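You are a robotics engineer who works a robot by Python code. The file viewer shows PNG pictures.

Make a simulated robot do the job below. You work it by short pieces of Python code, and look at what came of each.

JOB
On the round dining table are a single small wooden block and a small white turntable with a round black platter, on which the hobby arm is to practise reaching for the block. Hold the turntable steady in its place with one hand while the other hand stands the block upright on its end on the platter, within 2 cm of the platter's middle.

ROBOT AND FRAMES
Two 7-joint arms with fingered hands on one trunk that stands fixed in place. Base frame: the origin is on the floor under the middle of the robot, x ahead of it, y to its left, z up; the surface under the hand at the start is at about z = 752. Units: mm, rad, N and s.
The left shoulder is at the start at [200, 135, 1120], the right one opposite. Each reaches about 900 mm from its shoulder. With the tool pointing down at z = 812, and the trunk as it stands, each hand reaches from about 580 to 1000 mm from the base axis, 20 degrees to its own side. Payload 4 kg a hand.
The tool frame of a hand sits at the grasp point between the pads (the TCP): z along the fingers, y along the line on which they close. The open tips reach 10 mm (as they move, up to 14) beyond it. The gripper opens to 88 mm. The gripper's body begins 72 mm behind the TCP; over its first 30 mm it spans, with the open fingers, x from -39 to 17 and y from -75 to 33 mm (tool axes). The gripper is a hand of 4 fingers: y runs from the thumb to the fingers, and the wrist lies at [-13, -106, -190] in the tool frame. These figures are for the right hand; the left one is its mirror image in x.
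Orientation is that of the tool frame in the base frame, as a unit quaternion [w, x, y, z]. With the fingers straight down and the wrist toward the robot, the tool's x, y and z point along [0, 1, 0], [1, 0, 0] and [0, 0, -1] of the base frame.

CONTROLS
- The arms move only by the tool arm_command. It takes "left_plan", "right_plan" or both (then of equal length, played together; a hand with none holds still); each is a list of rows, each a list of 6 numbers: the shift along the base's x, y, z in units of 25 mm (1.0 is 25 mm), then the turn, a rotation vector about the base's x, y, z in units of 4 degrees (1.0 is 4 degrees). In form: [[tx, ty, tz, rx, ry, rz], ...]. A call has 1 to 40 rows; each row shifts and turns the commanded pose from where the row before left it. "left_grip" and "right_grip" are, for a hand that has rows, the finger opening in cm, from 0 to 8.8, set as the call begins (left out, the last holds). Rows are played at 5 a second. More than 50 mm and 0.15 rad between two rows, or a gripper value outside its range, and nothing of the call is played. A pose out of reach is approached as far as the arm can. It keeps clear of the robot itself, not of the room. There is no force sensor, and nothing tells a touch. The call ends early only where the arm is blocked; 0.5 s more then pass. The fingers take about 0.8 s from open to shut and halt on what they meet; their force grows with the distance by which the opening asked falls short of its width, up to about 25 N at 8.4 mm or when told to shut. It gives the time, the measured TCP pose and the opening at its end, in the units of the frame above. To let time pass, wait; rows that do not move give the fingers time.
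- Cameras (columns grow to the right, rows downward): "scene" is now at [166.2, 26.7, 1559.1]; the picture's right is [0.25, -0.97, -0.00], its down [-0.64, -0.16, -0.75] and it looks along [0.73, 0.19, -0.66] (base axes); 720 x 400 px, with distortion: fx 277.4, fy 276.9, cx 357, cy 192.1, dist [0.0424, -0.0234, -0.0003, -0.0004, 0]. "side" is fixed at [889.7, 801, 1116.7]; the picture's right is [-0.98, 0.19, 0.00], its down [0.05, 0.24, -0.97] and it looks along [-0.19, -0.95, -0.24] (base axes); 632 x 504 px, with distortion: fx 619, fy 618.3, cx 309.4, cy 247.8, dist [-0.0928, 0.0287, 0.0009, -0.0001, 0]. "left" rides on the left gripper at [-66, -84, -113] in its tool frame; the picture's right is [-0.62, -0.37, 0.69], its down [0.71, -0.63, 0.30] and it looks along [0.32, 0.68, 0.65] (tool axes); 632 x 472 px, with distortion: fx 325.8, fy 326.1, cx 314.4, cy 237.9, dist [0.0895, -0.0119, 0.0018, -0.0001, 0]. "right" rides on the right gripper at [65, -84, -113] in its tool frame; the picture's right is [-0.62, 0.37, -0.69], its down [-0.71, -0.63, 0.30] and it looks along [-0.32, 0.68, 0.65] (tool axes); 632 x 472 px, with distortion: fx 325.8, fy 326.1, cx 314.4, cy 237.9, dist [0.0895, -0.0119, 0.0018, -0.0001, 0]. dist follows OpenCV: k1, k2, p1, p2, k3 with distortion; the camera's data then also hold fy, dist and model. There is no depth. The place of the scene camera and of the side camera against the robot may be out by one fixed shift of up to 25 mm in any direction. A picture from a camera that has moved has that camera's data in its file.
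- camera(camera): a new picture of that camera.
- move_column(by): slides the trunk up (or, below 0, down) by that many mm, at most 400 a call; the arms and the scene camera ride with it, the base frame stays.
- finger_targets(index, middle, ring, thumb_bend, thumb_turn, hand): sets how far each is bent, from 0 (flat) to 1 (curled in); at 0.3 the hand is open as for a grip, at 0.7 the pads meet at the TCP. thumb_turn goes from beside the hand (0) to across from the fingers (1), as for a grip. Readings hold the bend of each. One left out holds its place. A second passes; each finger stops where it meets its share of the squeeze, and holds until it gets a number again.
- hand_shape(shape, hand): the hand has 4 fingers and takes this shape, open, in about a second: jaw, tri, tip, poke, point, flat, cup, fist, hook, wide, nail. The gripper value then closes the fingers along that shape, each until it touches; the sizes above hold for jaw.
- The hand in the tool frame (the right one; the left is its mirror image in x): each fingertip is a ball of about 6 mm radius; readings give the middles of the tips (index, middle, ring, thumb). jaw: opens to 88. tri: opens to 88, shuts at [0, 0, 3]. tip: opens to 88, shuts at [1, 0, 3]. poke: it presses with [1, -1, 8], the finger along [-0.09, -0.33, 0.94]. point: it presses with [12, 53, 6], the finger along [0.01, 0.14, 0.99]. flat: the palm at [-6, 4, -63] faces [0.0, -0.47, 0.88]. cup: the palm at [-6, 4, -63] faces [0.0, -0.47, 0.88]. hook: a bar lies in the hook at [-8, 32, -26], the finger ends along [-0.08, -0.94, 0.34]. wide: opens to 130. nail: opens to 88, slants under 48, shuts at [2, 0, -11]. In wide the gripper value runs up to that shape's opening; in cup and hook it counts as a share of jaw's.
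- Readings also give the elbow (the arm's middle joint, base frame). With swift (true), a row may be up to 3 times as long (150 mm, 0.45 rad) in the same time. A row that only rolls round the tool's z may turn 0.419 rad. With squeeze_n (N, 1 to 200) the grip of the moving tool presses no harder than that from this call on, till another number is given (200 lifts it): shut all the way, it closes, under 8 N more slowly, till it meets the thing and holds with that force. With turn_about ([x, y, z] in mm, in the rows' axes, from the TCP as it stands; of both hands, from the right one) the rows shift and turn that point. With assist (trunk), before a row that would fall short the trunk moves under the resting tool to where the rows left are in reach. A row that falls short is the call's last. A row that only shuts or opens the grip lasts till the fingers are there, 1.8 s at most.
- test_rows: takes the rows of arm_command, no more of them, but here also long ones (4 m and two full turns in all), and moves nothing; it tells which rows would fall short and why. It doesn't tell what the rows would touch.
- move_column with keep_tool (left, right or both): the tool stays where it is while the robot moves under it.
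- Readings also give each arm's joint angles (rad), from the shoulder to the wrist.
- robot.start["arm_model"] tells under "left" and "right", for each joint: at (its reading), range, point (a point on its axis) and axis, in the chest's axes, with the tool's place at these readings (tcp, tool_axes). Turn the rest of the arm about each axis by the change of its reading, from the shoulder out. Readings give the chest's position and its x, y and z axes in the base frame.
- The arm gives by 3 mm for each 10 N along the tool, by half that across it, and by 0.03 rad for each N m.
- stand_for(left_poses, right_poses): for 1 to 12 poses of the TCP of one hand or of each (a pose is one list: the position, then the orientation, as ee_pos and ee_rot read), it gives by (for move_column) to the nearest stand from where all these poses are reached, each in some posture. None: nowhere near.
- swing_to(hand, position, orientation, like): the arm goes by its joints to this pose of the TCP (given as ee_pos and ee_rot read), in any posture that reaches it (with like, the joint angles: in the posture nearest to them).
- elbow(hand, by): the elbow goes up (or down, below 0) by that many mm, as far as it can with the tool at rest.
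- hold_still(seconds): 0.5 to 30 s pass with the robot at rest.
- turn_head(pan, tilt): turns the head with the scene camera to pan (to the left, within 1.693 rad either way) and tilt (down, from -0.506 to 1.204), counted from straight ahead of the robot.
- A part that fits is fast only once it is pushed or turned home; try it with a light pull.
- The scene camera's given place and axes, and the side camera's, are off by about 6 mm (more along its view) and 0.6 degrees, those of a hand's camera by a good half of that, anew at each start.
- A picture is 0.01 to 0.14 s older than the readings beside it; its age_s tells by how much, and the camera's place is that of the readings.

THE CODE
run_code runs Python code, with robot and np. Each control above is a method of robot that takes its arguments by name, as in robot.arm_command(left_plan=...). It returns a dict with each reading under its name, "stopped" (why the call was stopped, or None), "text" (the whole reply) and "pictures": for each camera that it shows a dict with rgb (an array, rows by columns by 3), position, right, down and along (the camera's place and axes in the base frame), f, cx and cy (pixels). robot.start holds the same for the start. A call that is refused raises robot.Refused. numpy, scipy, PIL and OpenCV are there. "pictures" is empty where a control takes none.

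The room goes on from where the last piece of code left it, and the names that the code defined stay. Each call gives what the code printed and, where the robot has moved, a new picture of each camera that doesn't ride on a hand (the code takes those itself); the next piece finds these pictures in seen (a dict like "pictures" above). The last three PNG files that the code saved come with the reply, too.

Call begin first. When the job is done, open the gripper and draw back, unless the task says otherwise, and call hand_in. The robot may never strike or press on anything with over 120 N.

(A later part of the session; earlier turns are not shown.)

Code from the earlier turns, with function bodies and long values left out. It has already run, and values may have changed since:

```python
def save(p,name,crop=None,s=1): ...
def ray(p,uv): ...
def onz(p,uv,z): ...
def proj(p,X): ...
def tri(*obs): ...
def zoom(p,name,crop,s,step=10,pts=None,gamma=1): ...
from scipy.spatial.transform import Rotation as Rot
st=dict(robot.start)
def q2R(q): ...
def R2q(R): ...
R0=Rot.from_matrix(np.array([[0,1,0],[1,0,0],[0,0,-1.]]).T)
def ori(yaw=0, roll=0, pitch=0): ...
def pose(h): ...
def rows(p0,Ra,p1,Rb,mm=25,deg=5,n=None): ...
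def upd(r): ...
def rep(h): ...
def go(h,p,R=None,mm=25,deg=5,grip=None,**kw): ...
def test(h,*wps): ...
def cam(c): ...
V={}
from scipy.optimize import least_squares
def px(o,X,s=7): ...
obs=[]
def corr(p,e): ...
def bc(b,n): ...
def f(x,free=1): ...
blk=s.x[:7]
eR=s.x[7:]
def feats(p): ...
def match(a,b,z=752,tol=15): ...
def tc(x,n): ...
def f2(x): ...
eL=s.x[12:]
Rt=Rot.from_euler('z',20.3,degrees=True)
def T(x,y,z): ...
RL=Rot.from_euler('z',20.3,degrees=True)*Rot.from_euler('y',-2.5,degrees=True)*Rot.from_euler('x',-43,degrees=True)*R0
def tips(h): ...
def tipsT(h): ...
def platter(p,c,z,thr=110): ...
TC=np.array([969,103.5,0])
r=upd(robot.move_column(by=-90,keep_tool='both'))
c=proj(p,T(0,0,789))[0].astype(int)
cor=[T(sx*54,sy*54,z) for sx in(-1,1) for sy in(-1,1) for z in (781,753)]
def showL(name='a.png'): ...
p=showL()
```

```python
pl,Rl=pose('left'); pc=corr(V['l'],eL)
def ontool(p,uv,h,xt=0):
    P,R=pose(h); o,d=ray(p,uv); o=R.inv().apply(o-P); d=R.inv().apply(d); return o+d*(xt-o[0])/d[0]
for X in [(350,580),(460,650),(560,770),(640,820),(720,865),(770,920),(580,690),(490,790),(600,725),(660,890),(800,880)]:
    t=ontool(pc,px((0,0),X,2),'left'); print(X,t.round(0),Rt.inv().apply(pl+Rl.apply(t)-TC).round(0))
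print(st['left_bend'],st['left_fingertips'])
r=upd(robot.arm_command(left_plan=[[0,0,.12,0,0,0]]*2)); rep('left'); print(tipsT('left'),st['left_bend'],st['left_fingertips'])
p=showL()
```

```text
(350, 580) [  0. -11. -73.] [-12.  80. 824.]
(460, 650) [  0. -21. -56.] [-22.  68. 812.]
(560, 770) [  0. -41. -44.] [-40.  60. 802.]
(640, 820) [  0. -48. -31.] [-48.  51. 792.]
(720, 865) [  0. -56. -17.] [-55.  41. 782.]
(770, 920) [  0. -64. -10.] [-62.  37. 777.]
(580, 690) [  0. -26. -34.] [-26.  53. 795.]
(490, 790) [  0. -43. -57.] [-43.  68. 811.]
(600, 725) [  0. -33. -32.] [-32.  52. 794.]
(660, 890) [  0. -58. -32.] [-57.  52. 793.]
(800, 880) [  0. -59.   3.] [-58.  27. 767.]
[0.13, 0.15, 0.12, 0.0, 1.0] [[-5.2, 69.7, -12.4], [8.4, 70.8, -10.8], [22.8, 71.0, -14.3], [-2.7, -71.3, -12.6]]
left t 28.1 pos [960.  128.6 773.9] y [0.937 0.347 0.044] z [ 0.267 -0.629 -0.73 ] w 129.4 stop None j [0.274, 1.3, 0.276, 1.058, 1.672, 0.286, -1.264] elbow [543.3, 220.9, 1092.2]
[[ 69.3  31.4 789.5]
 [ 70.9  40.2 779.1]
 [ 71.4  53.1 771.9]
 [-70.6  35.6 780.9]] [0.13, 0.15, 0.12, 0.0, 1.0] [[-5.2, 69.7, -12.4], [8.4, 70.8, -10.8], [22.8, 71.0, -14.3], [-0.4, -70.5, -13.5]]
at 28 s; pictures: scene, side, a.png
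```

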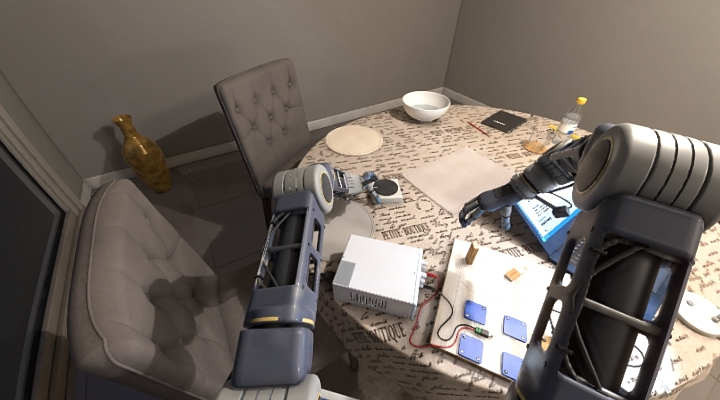

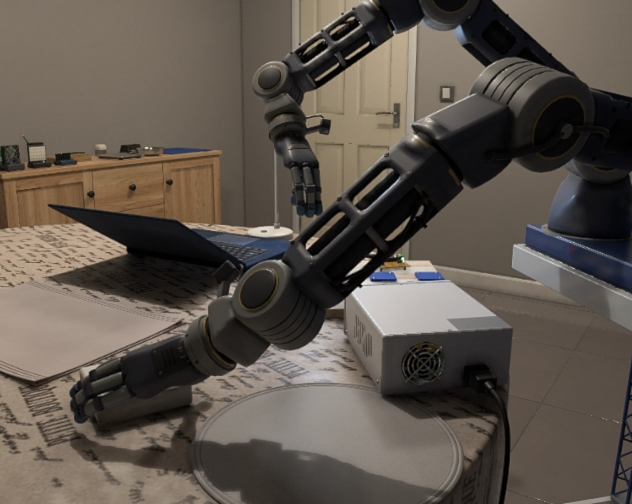

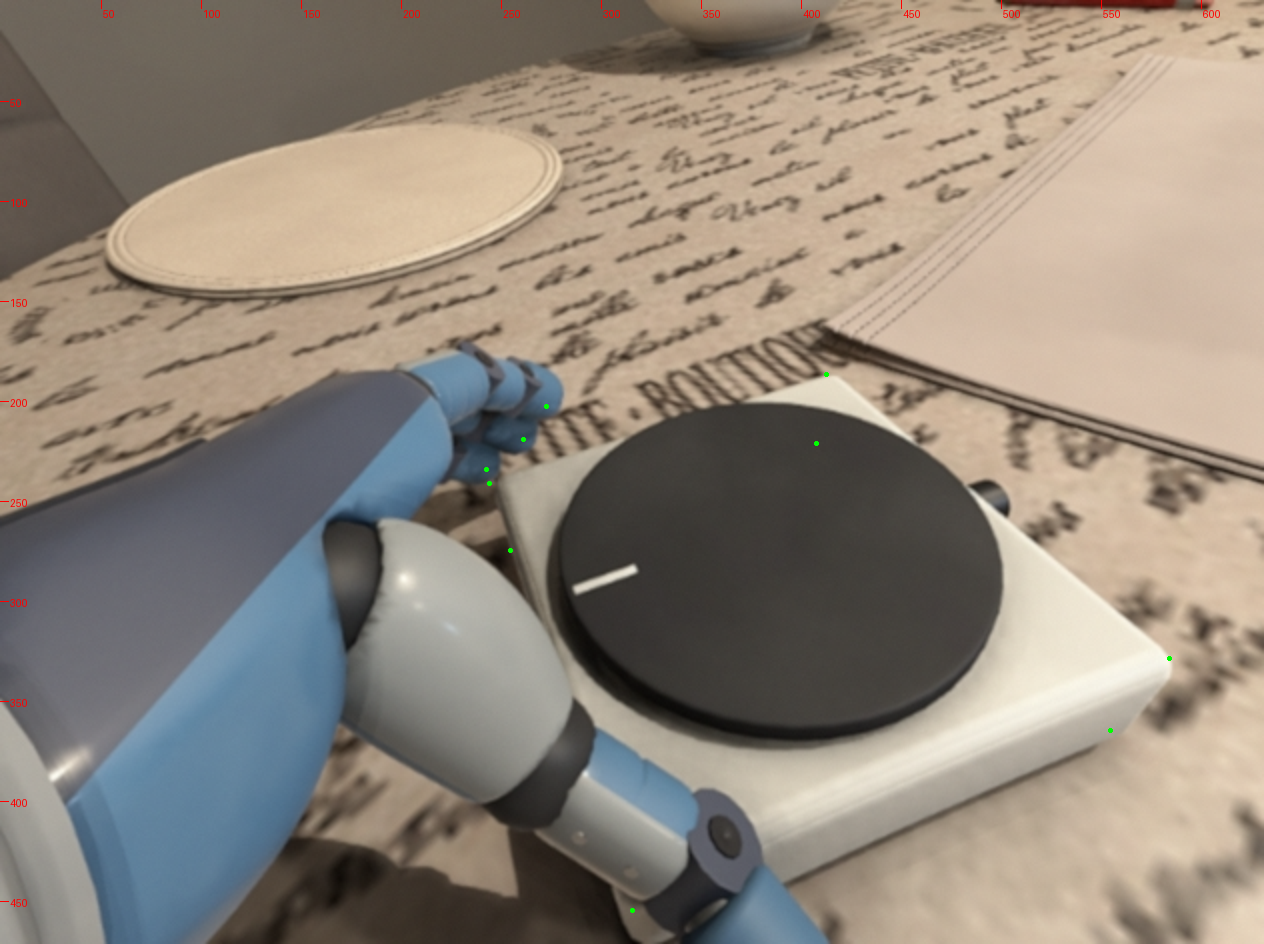

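```python
RL=Rot.from_euler('z',20.3,degrees=True)*Rot.from_euler('y',1.5,degrees=True)*Rot.from_euler('x',-43,degrees=True)*R0
go('left',T(-5,28,778),RL,mm=4,deg=2)
print(tipsT('left'),st['left_fingertips'])
go('left',T(-6,28,770),RL,mm=3,deg=2)
print(tipsT('left'),st['left_bend'],st['left_fingertips'])
p=showL(); print(platter(p,proj(p,T(0,0,789))[0].astype(int),787.5))
zoom(cam('side'),'b.png',(30,280,310,470),4,20)
```

```text
left t 29.3 pos [957.2 130.7 777. ] y [ 0.937  0.347 -0.026] z [ 0.218 -0.643 -0.734] w 129.2 stop None j [0.225, 1.278, 0.171, 1.038, 1.468, 0.333, -0.941] elbow [549.2, 207.4, 1099.9]
[[ 68.4  34.2 787.8]
 [ 69.2  43.1 777.4]
 [ 69.2  56.1 770.2]
 [-72.7  38.5 788.2]] [[-5.2, 69.7, -12.4], [8.4, 70.8, -10.8], [22.8, 71.0, -14.3], [0.2, -71.3, -12.9]]
left t 30.1 pos [951.2 127.1 769.2] y [ 0.938  0.347 -0.021] z [ 0.223 -0.649 -0.728] w 129.2 stop None j [0.251, 1.288, 0.225, 1.061, 1.531, 0.309, -1.051] elbow [546.8, 213.6, 1097.8]
[[ 61.4  33.  780.3]
 [ 62.3  41.8 769.8]
 [ 62.4  54.7 762.5]
 [-79.6  37.3 780. ]] [0.13, 0.15, 0.12, 0.0, 1.0] [[-5.2, 69.7, -12.4], [8.4, 70.8, -10.8], [22.8, 71.0, -14.3], [0.2, -71.3, -12.9]]
[964.2 123.   66.1]
at 30 s; pictures: scene, side, a.png, b.png
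```

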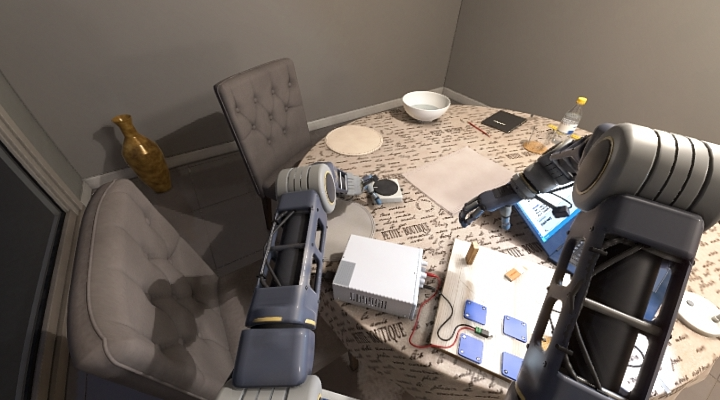

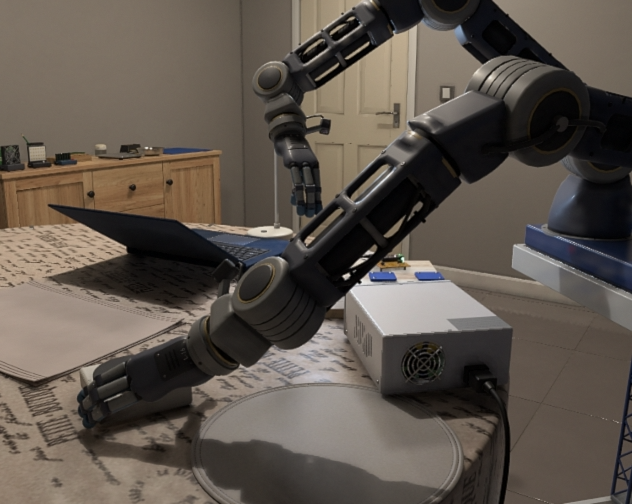

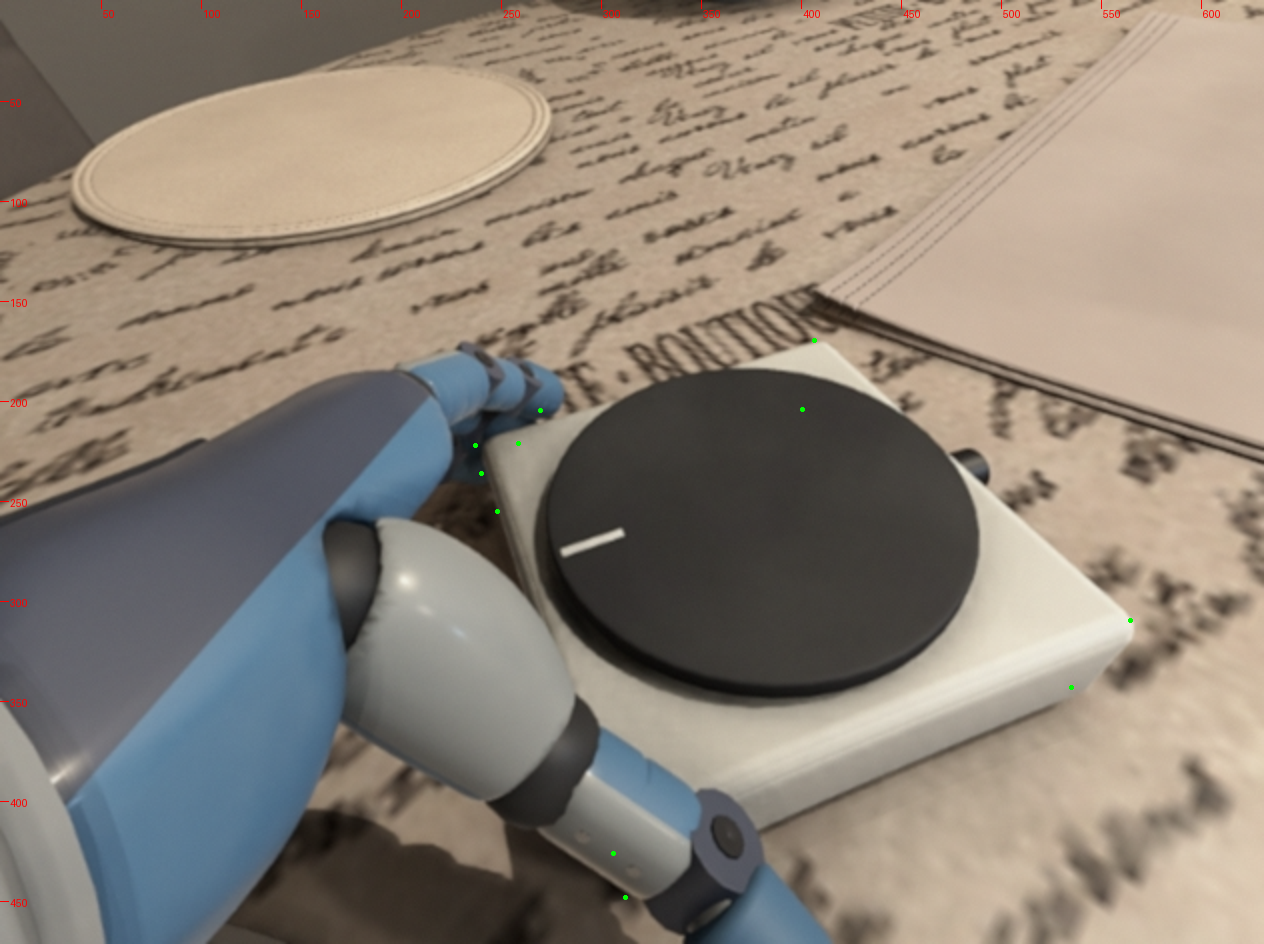

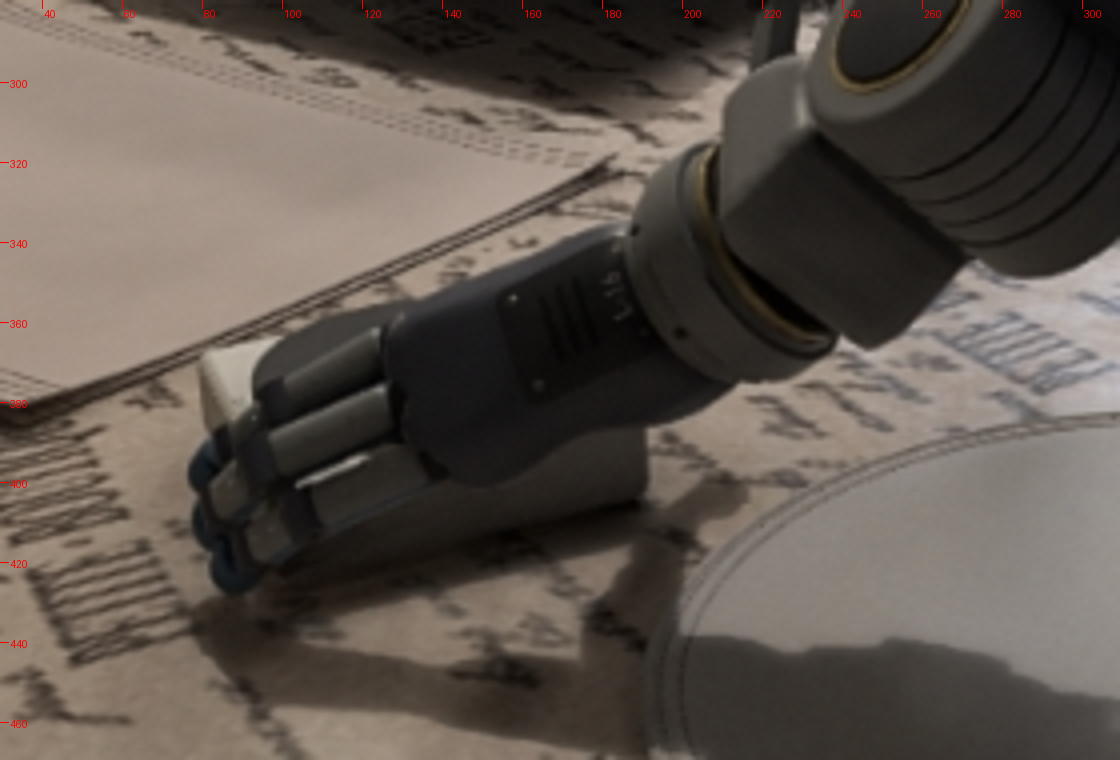

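```python
d=Rt.apply([1.0,-3,0])/25
r=upd(robot.arm_command(left_plan=[[float(d[0]),float(d[1]),0,0,0,0],[0]*6],squeeze_n=12)); rep('left'); print(tipsT('left'))
before=cam('side')
r=upd(robot.finger_targets(index=.35,middle=.35,ring=.3,thumb_bend=.5,hand='left')); rep('left')
print(tipsT('left'),st['left_bend'],st['left_fingertips'])
p=showL()
print('mark',[Rt.inv().apply(onz(p,px((0,0),X,2),789)-TC).round(1) for X in [(562,553),(623,532)]])
zoom(cam('side'),'b.png',(30,280,310,470),4,20)
```

```text
left t 30.6 pos [954.  124.1 771.1] y [ 0.938  0.347 -0.018] z [ 0.225 -0.649 -0.727] w 129.2 stop None j [0.243, 1.29, 0.22, 1.052, 1.522, 0.309, -1.033] elbow [548.0, 214.9, 1095.7]
[[ 63.   29.2 782.4]
 [ 63.9  38.  771.9]
 [ 64.   50.9 764.5]
 [-78.   33.5 781.7]]
left t 31.9 pos [952.4 123.  774.1] y [ 0.937  0.348 -0.025] z [ 0.221 -0.649 -0.728] w 111.8 stop None j [0.239, 1.283, 0.213, 1.058, 1.511, 0.311, -1.012] elbow [546.5, 212.2, 1096.7]
[[ 59.6  24.9 782.5]
 [ 58.9  36.  770.3]
 [ 60.9  48.9 762.1]
 [-66.9  29.6 775.1]] [0.13, 0.18, 0.13, 0.02, 1.0] [[-6.4, 68.2, -7.9], [10.1, 67.8, -6.6], [25.1, 70.0, -9.5], [4.4, -58.1, -3.5]]
mark [array([  5.9,  40.7, 789. ]), array([  5.7,  25.8, 789. ])]
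at 32 s; pictures: scene, side, a.png, b.png
```

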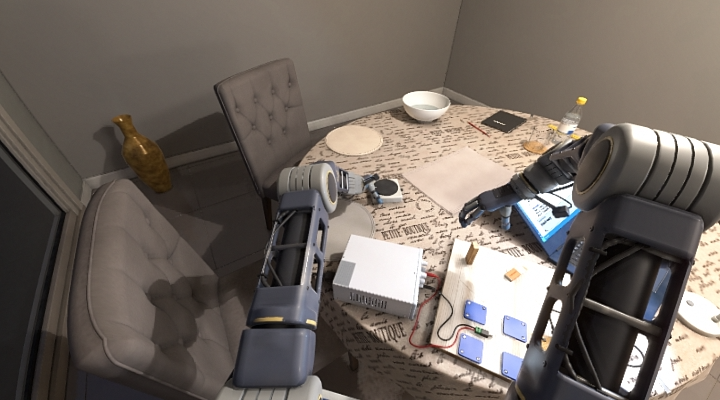

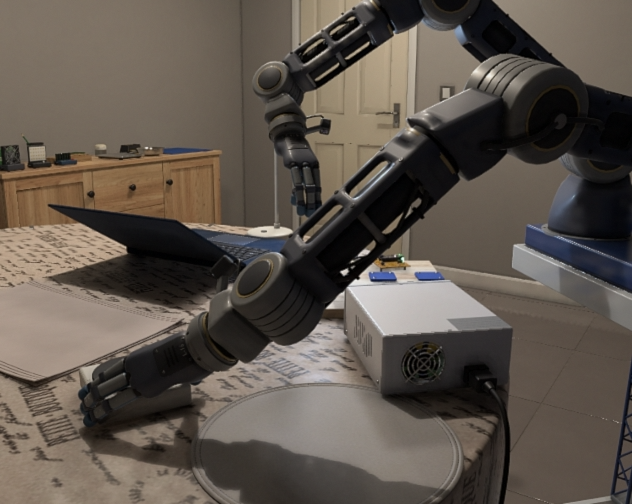

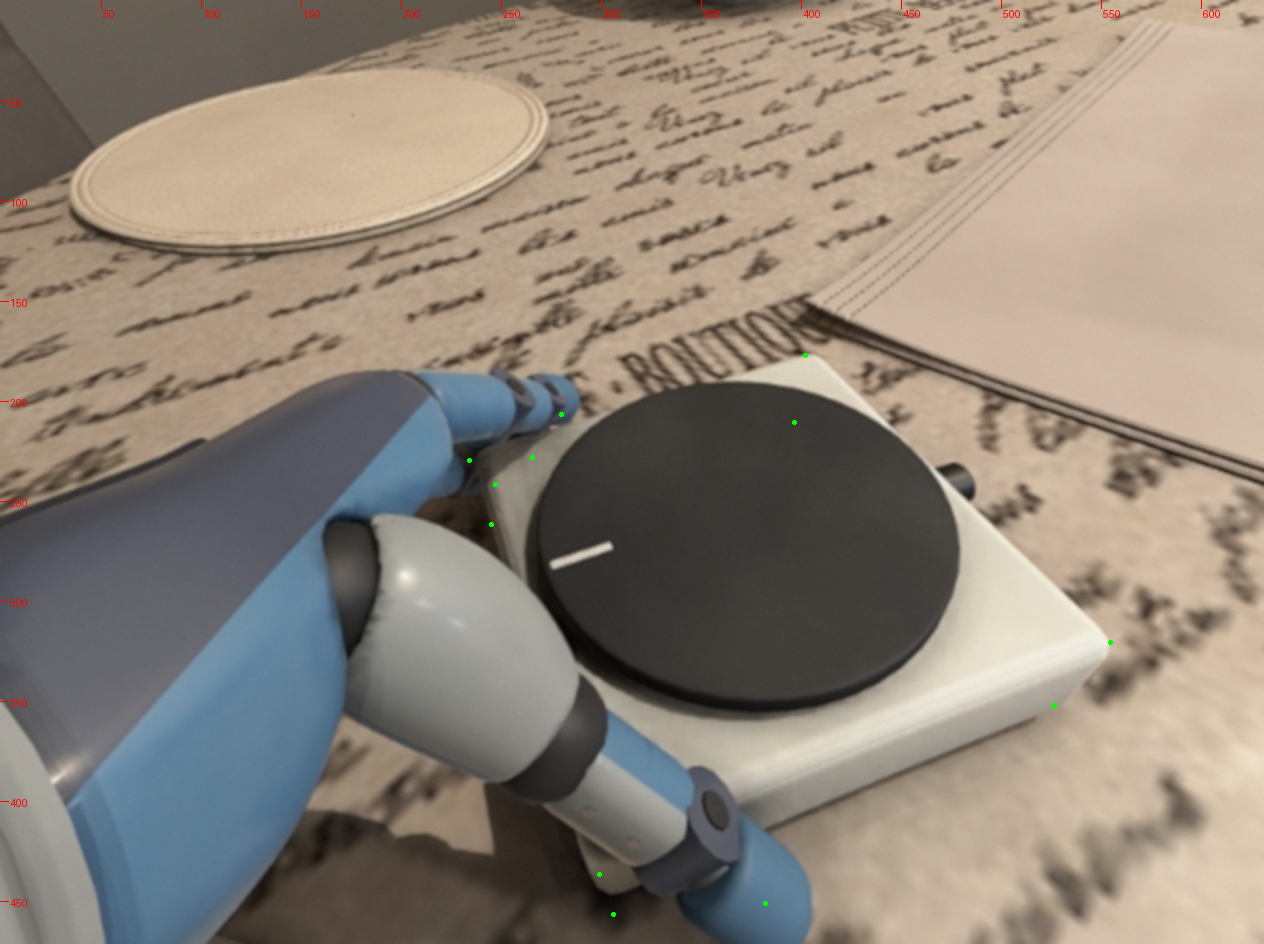

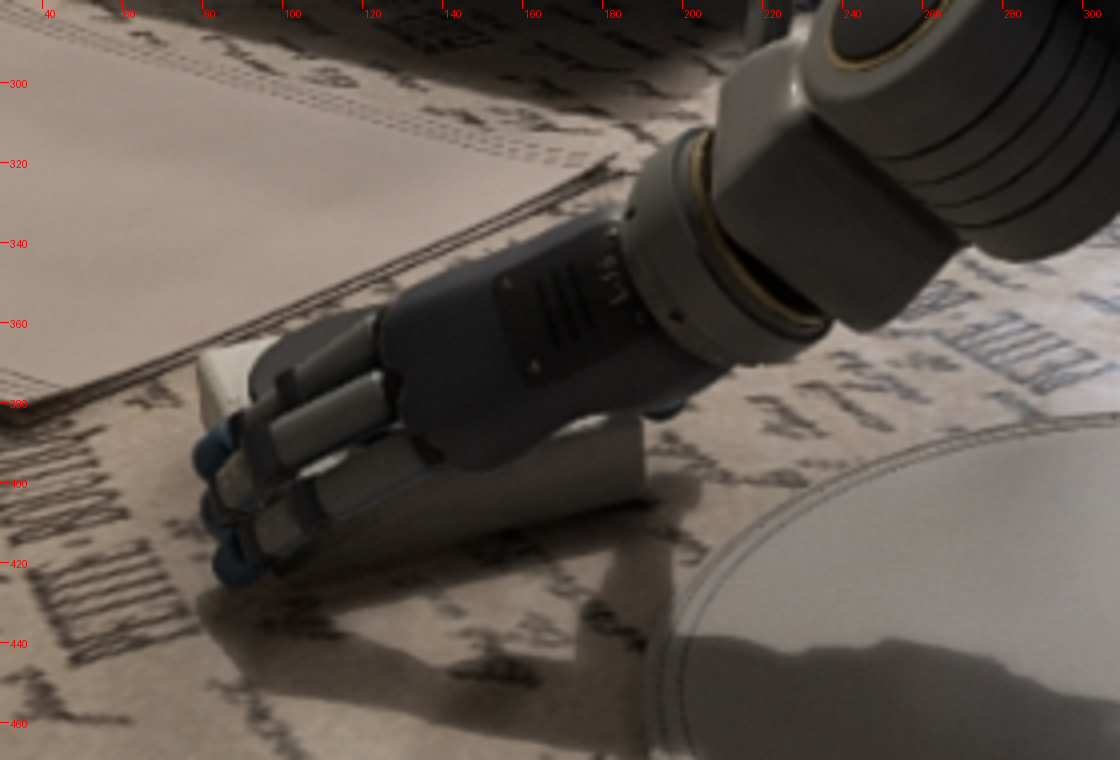

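```python
ref_side=cam('side'); ref_left=cam('left')
go('right',[690,-179,950],ori(10,22),deg=6)
go('right',[700,-180,900],ori(-80.8,45),deg=6)
r=upd(robot.hand_shape(shape='tri',hand='right')); print(st['right_fingertips'],st['right_bend'])
r=upd(robot.arm_command(right_plan=[[0]*6],right_grip=4.5)); print(st['right_fingertips'],st['right_bend'],st['right_width'])
rep('right');rep('left')
bcs=[bc(blk,a+b) for a in 'ABCD' for b in 'tb']
def showR(name='a.png',extra=None,k='r'):
    V[k]=cam('right'); p=corr(V[k],eR)
    zoom(p,name,(0,0,632,472),2,50,pts=list(proj(p,tips('right')))+list(proj(p,bcs if extra is None else extra)),gamma=.8)
    return p
p=showR(k='r1')
```

```text
right t 35.5 pos [ 691.2 -179.9  948.4] y [ 0.985  0.171 -0.   ] z [-0.064  0.367 -0.928] w 87.5 stop None j [0.286, 0.447, -0.072, 1.986, 1.258, 0.656, -1.417] elbow [381.6, -190.2, 1340.5]
right t 39.1 pos [ 699.3 -177.5  900. ] y [ 0.167 -0.986  0.002] z [ 0.697  0.116 -0.708] w 87.5 stop None j [-1.049, 1.018, -1.196, 2.32, 2.88, 0.361, -0.754] elbow [386.6, 121.0, 1207.1]
[[6.6, 48.5, 1.6], [-6.8, 50.0, 2.9], [-21.2, -5.6, -43.6], [-0.3, -49.8, 1.5]] [0.31, 0.3, 0.93, 0.3, 0.97]
[[6.6, 28.1, 2.9], [-7.3, 27.8, 3.5], [-20.8, -6.4, -46.6], [0.0, -26.7, 2.0]] [0.5, 0.5, 0.95, 0.5, 1.0] 42.6
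right t 41.5 pos [ 698.9 -177.6  900.4] y [ 0.169 -0.986  0.003] z [ 0.695  0.117 -0.709] w 42.6 stop None j [-1.051, 1.016, -1.196, 2.321, 2.88, 0.363, -0.756] elbow [386.6, 121.0, 1207.1]
left t 41.5 pos [952.8 123.  774.5] y [ 0.936  0.352 -0.026] z [ 0.224 -0.649 -0.727] w 110.5 stop None j [0.236, 1.283, 0.208, 1.054, 1.506, 0.312, -1.0] elbow [546.0, 208.6, 1098.2]
at 41 s; pictures: scene, side, a.png
```

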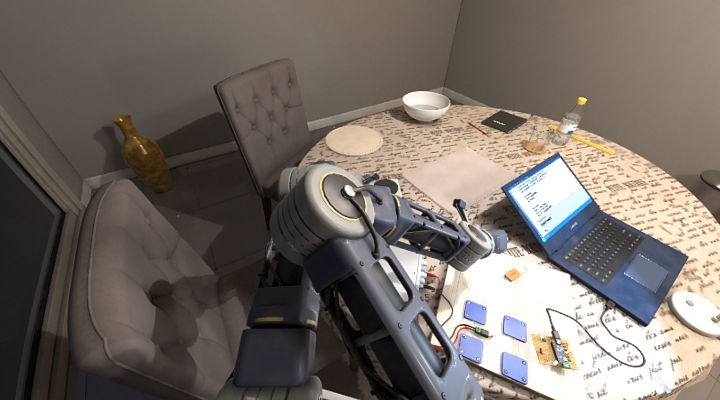

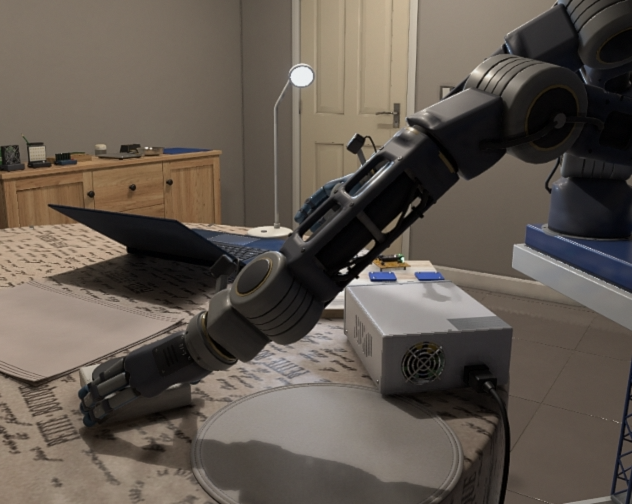

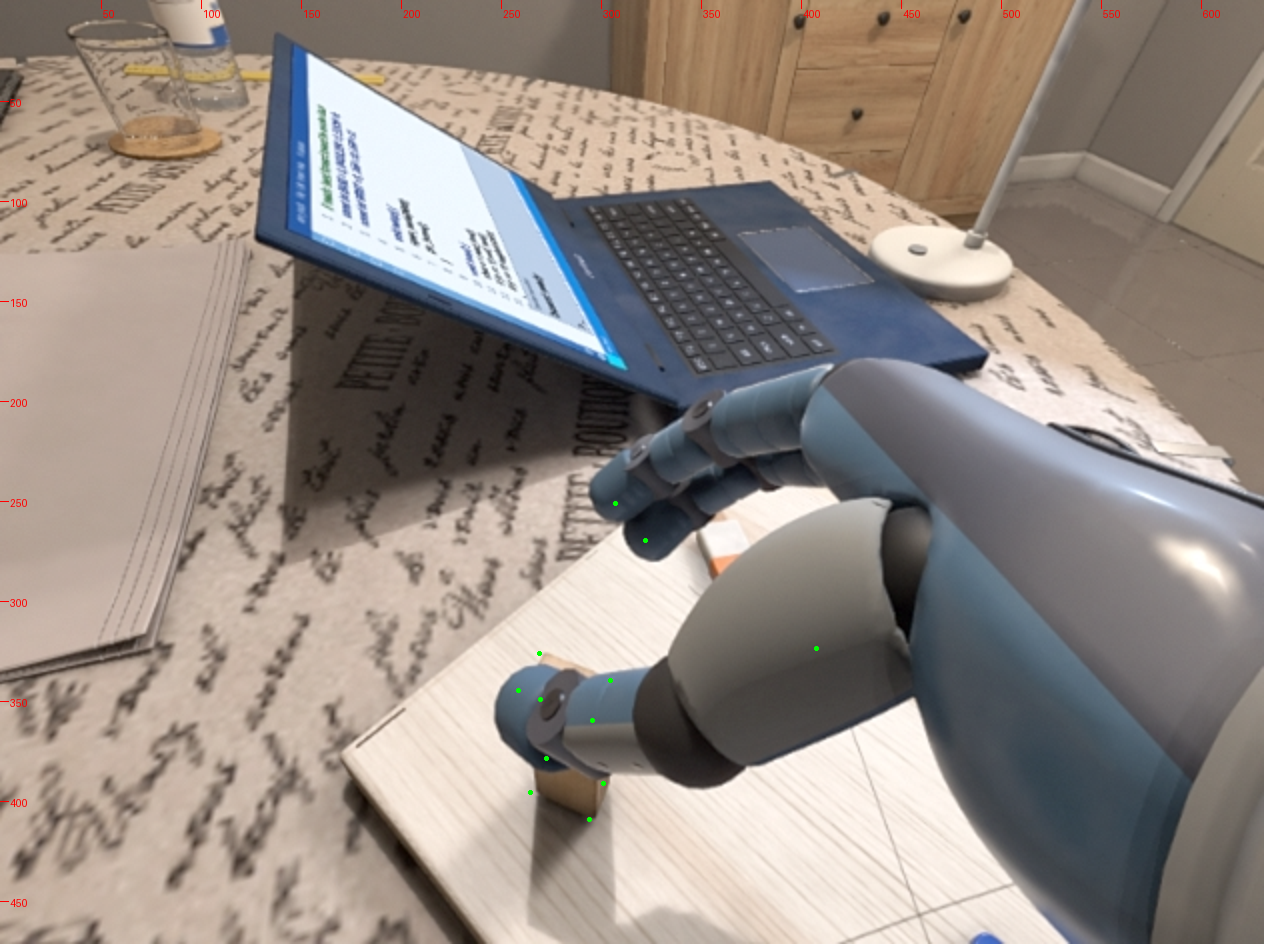

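```python
AM=robot.start['arm_model']
def fk(h,q):
    m=AM[h]; R=np.eye(3); t=np.zeros(3); pts=[]
    for i in range(7):
        a=np.array(m['axis'][i]); a/=np.linalg.norm(a); p=np.array(m['point'][i])
        pts.append(R@p+t)
        Ri=Rot.from_rotvec(a*(q[i]-m['at'][i])).as_matrix()
        t=R@(p-Ri@p)+t; R=R@Ri
    C=np.array(st['chest axes']).T; c=np.array(st['chest position'])
    return c+C@(R@np.array(m['tcp'])+t), Rot.from_matrix(C@R@np.array(m['tool_axes']).T), [c+C@x for x in pts]
print(fk('right',st['right_joint angles'])[0],st['right_ee_pos'])
def ik(h,p,R,q0,j3=0):
    lo,hi=np.array(AM[h]['range']).T
    def g(q):
        P,Q,_=fk(h,q); return np.r_[P-p,(Q*R.inv()).as_rotvec()*300,(q[2]-j3)*3]
    s=least_squares(g,np.clip(q0,lo+.01,hi-.01),bounds=(lo,hi)); return s.x.round(2),np.linalg.norm(s.fun[:6]).round(1),fk(h,s.x)[2][3].round(0)
q0=[0,.5,0,2.3,0,-.8,2.4]
for j3 in (0,.3,-.3):
  q=q0
  for P,R in [([700,-178,900],ori(-80.8,45)),([711,-180,832],ori(-80.8,45)),([800,-100,900],ori(-50,45)),([900,20,900],ori(-25,45)),(T(0,0,900),ori(-12,45)),(T(0,0,848),ori(-12,45))]:
    q,e,el=ik('right',np.array(P),R,q,j3); print(j3,q,e,el)
test('right',([711,-180,832],ori(-80.8,45)),([711,-180,900],ori(-80.8,45)),(T(0,0,900),ori(-12,45)),(T(0,0,848),ori(-12,45)))
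```

```text
[ 698.63774421 -177.87057835  901.55071802] [698.9, -177.6, 900.4]
0 [-0.11  0.53 -0.    2.31  0.96 -0.78  0.74] 0.0 [ 415. -111. 1321.]
0 [-0.1   0.75 -0.    2.25  0.84 -0.87  0.9 ] 0.0 [ 471. -107. 1268.]
0 [-0.06  0.65  0.    2.03  0.3  -0.52  0.87] 0.0 [ 447. -121. 1295.]
0 [-0.13  0.88  0.    1.51 -0.66 -0.26  1.57] 0.0 [ 499.  -97. 1232.]
0 [-0.19  1.16  0.    0.88  1.1   0.33 -0.25] 0.0 [ 540.  -71. 1139.]
0 [-0.19  1.25  0.    0.86  1.29  0.3  -0.46] 0.0 [ 548.  -69. 1107.]
0.3 [ 0.15  0.55  0.3   2.31  0.99 -0.9   0.63] 0.0 [ 420. -156. 1317.]
0.3 [ 0.16  0.77  0.3   2.25  0.86 -1.02  0.74] 0.0 [ 476. -167. 1262.]
0.3 [ 0.18  0.67  0.3   2.03  0.46 -0.58  0.58] 0.0 [ 449. -170. 1290.]
0.3 [ 0.06  0.9   0.3   1.51 -0.12 -0.19  0.85] 0.0 [ 505. -143. 1226.]
0.3 [-0.07  1.18  0.3   0.88  0.56  0.24  0.05] 0.0 [ 545. -100. 1134.]
0.3 [-0.07  1.27  0.3   0.86  0.78  0.19 -0.19] 0.0 [ 553.  -99. 1103.]
-0.3 [-0.37  0.55 -0.3   2.31  0.9  -0.66  0.87] 0.0 [ 409.  -65. 1317.]
-0.3 [-0.36  0.77 -0.3   2.25  0.77 -0.73  1.09] 0.0 [ 464.  -46. 1262.]
-0.3 [-0.3   0.67 -0.3   2.03  0.09 -0.49  1.21] 0.0 [ 444.  -72. 1290.]
-0.3 [-0.32  0.9  -0.3   1.51 -0.87 -0.37  1.96] 0.0 [ 492.  -50. 1226.]
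-0.3 [-0.31  1.18 -0.3   0.88 -1.71 -0.45  2.79] 0.0 [ 534.  -41. 1134.]
-0.3 [-0.3   1.27 -0.3   0.86 -1.55 -0.43  2.64] 0.0 [ 542.  -39. 1103.]
right hand would fall short: row 2 (row 2: the arm would meet the other arm; short by 35.0 mm and 0.0 rad; another posture of the arm reaches the last pose; with assist the robot looks for a place from which the rows are in reach)
right fingertips at the last pose, as now bent (base frame): [[999.0, 104.0, 851.0], [997.0, 94.0, 841.0], [954.0, 58.0, 866.0], [944.0, 110.0, 847.0]]
at 41 s; pictures: scene, side
```

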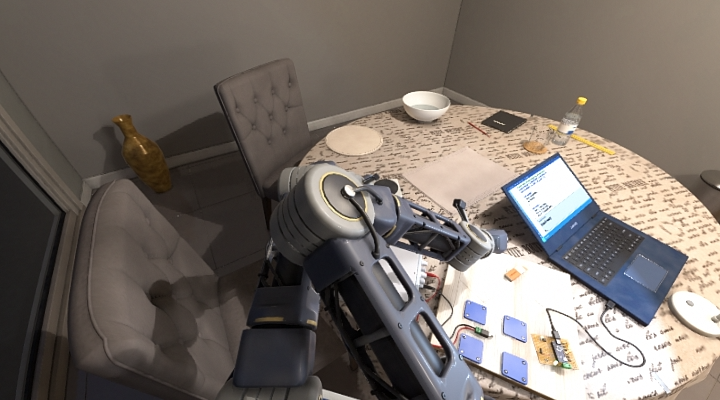

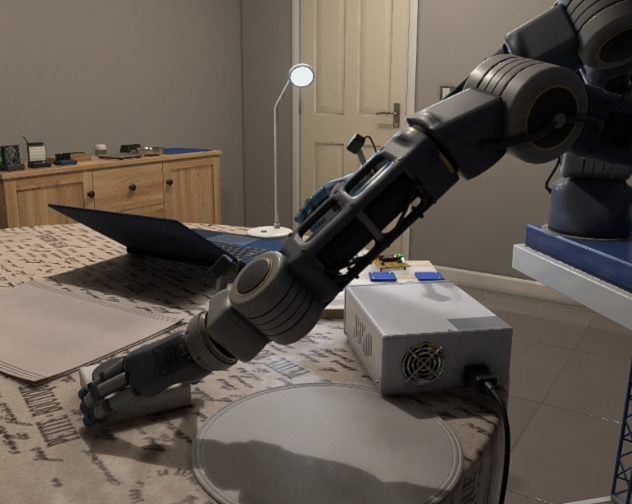

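```python
go('right',[700,-180,1010],ori(-80.8,45))
q,e,el=ik('right',np.array([700,-180,1010]),ori(-80.8,45),[.15,.55,.3,2.31,.99,-.9,.63],.3); print(q,e,el)
try:
    r=upd(robot.swing_to(hand='right',position=[700,-180,1010],orientation=R2q(ori(-80.8,45)),like=[float(x) for x in q])); rep('right'); rep('left')
except robot.Refused as ex: print('refused',ex)
test('right',([711,-180,900],ori(-80.8,45)),([711,-180,832],ori(-80.8,45)),([711,-180,900],ori(-80.8,45)),(T(0,0,900),ori(-12,45)),(T(0,0,848),ori(-12,45)))
```

```text
right t 43.0 pos [ 699.7 -180.7 1011.5] y [ 0.16  -0.987 -0.007] z [ 0.694  0.118 -0.71 ] w 43.9 stop None j [-1.19, 0.712, -1.408, 2.258, 2.344, 0.103, -0.489] elbow [325.1, 74.9, 1298.4]
[ 0.16  0.26  0.3   2.26  1.32 -0.7   0.22] 0.0 [ 326. -144. 1369.]
right t 46.5 pos [ 699.3 -179.6 1010.4] y [ 0.161 -0.987 -0.003] z [ 0.695  0.115 -0.709] w 43.9 stop None j [0.115, 0.248, 0.248, 2.26, 1.326, -0.684, 0.225] elbow [320.1, -140.0, 1369.0]
left t 46.5 pos [954.  124.5 774.6] y [ 0.936  0.352 -0.026] z [ 0.224 -0.649 -0.727] w 110.1 stop None j [0.236, 1.283, 0.206, 1.052, 1.503, 0.314, -0.997] elbow [546.0, 208.6, 1098.2]
every row is in reach
right fingertips at the last pose, as now bent (base frame): [[999.0, 104.0, 851.0], [997.0, 95.0, 841.0], [954.0, 58.0, 865.0], [942.0, 111.0, 846.0]]
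at 46 s; pictures: scene, side
```

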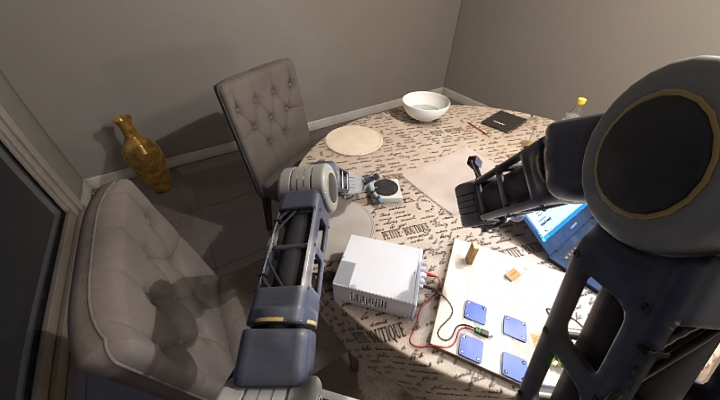

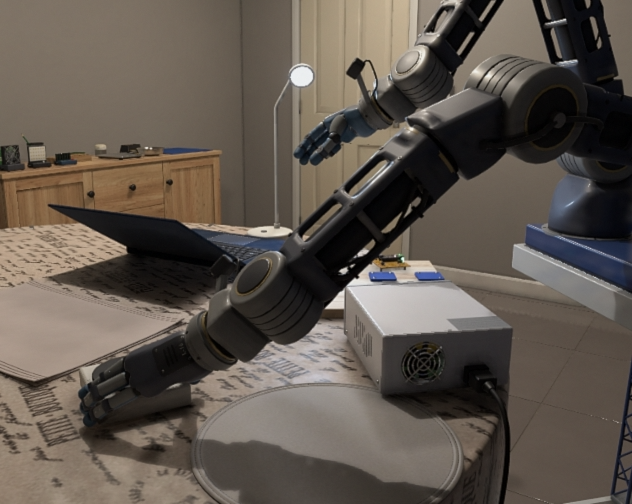

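```python
RP=ori(-80.8,45)
Rb=Rot.from_euler('z',blk[3],degrees=True); BC=np.array([blk[0],blk[1],0])
def B(x,y,z): return BC+Rb.apply([x,y,z])
def tipsB(): return Rb.inv().apply(tips('right')-BC).round(1)
go('right',B(-2,0,900),RP,mm=20)
go('right',B(-2,0,862),RP,mm=10)
print(tipsB()); p=showR(k='r2')
```

```text
right t 48.1 pos [ 708.4 -180.7  899.9] y [ 0.16  -0.987  0.004] z [ 0.701  0.111 -0.705] w 43.9 stop None j [0.133, 0.564, 0.272, 2.29, 0.977, -0.888, 0.623] elbow [423.9, -152.5, 1314.3]
right t 49.2 pos [ 709.7 -181.4  862.1] y [ 0.16  -0.987  0.004] z [ 0.701  0.111 -0.705] w 43.9 stop None j [0.126, 0.675, 0.264, 2.278, 0.902, -0.955, 0.71] elbow [454.5, -157.5, 1288.6]
[[  5.4 -29.  864.9]
 [ -4.  -28.7 854.6]
 [-49.1   5.6 880.2]
 [ -0.5  28.7 860.1]]
at 49 s; pictures: scene, side, a.png
```

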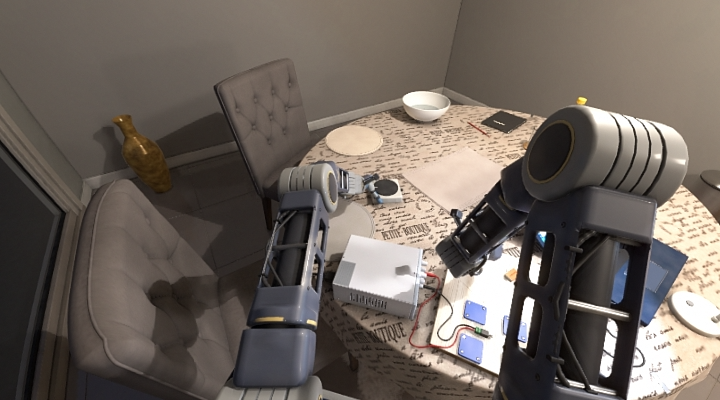

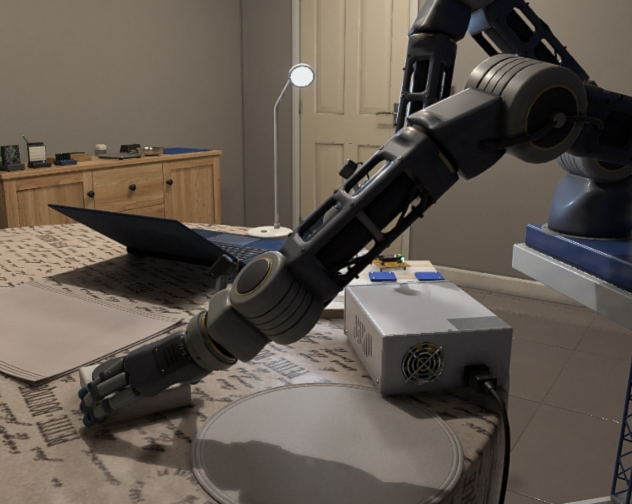

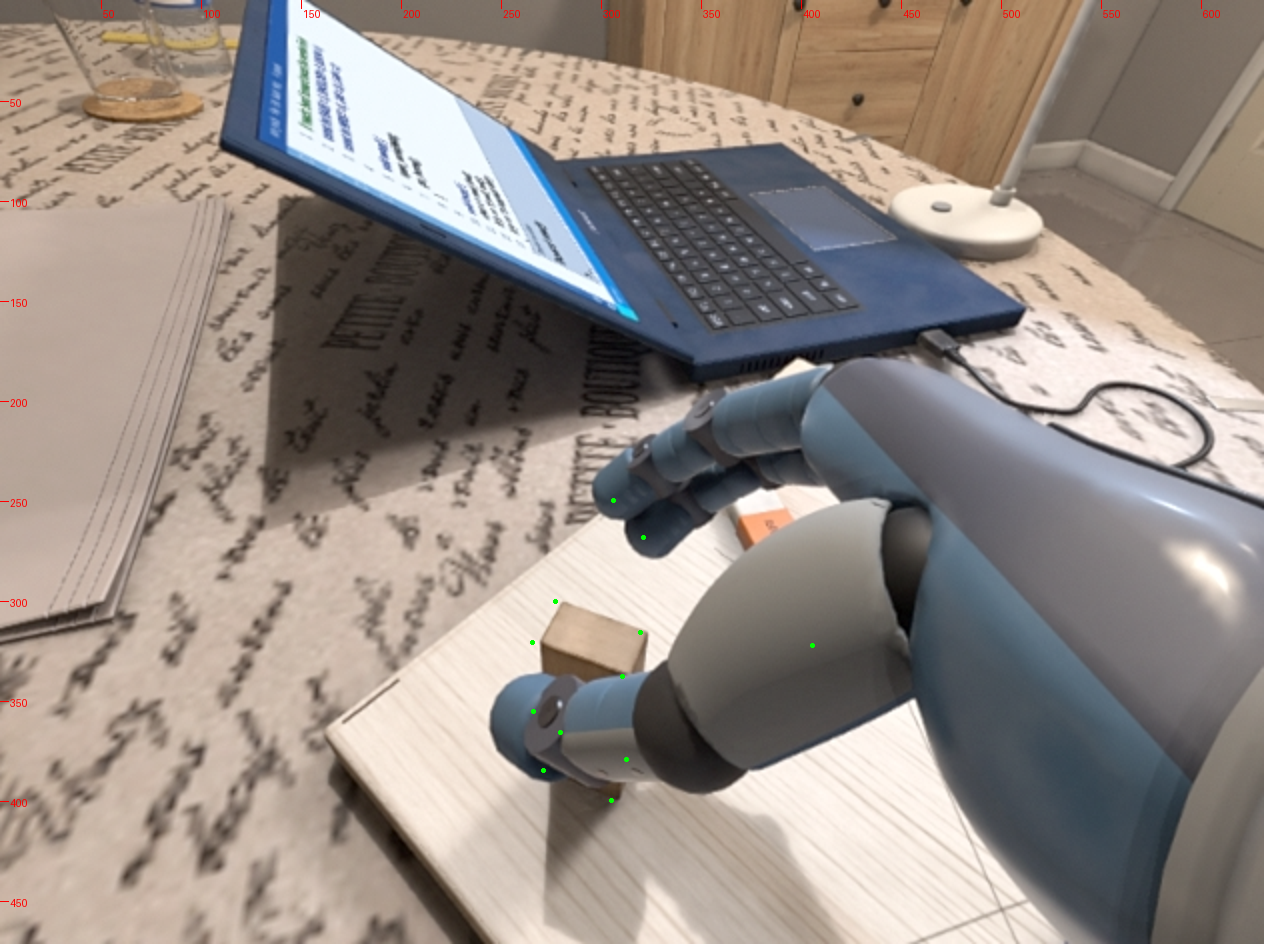

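```python
for n,X in dict(Bt=(562,602),Ct=(648,632),At=(541,645)).items(): obs.append(('r2',n,px((0,0),X,2)))
for n,X in dict(Db=(596,818),Ab=(536,792)).items(): obs.append(('r1',n,px((0,0),X,2)))
s=least_squares(f,list(blk)+list(eR),args=(1.3,)); print(s.x.round(2),np.sqrt(np.mean(s.fun**2))*.5)
blk=s.x[:7]; eR=s.x[7:]; Rb=Rot.from_euler('z',blk[3],degrees=True); BC=np.array([blk[0],blk[1],0]); bcs=[bc(blk,a+b) for a in 'ABCD' for b in 'tb']
ztop=blk[2]+blk[6]
go('right',B(-2,0,ztop-14),RP,mm=6)
print(tipsB()); p=showR(k='r3'); zoom(p,'b.png',(220,210,400,410),5,pts=proj(p,bcs),gamma=.8)
```

```text
[ 710.78 -180.67  769.57    9.14   23.86   13.21   73.37   -2.01    0.75
    0.44   -0.08    0.71    0.82] 0.6160482866453733
right t 50.7 pos [ 710.  -181.6  829.1] y [ 0.161 -0.987 -0.004] z [ 0.698  0.117 -0.706] w 43.9 stop None j [0.122, 0.775, 0.255, 2.26, 0.845, -1.005, 0.778] elbow [476.6, -162.4, 1263.5]
[[  5.9 -28.9 831.6]
 [ -3.5 -28.6 821.3]
 [-48.6   5.4 847.3]
 [ -0.1  28.8 827.4]]
at 51 s; pictures: scene, side, a.png, b.png
```

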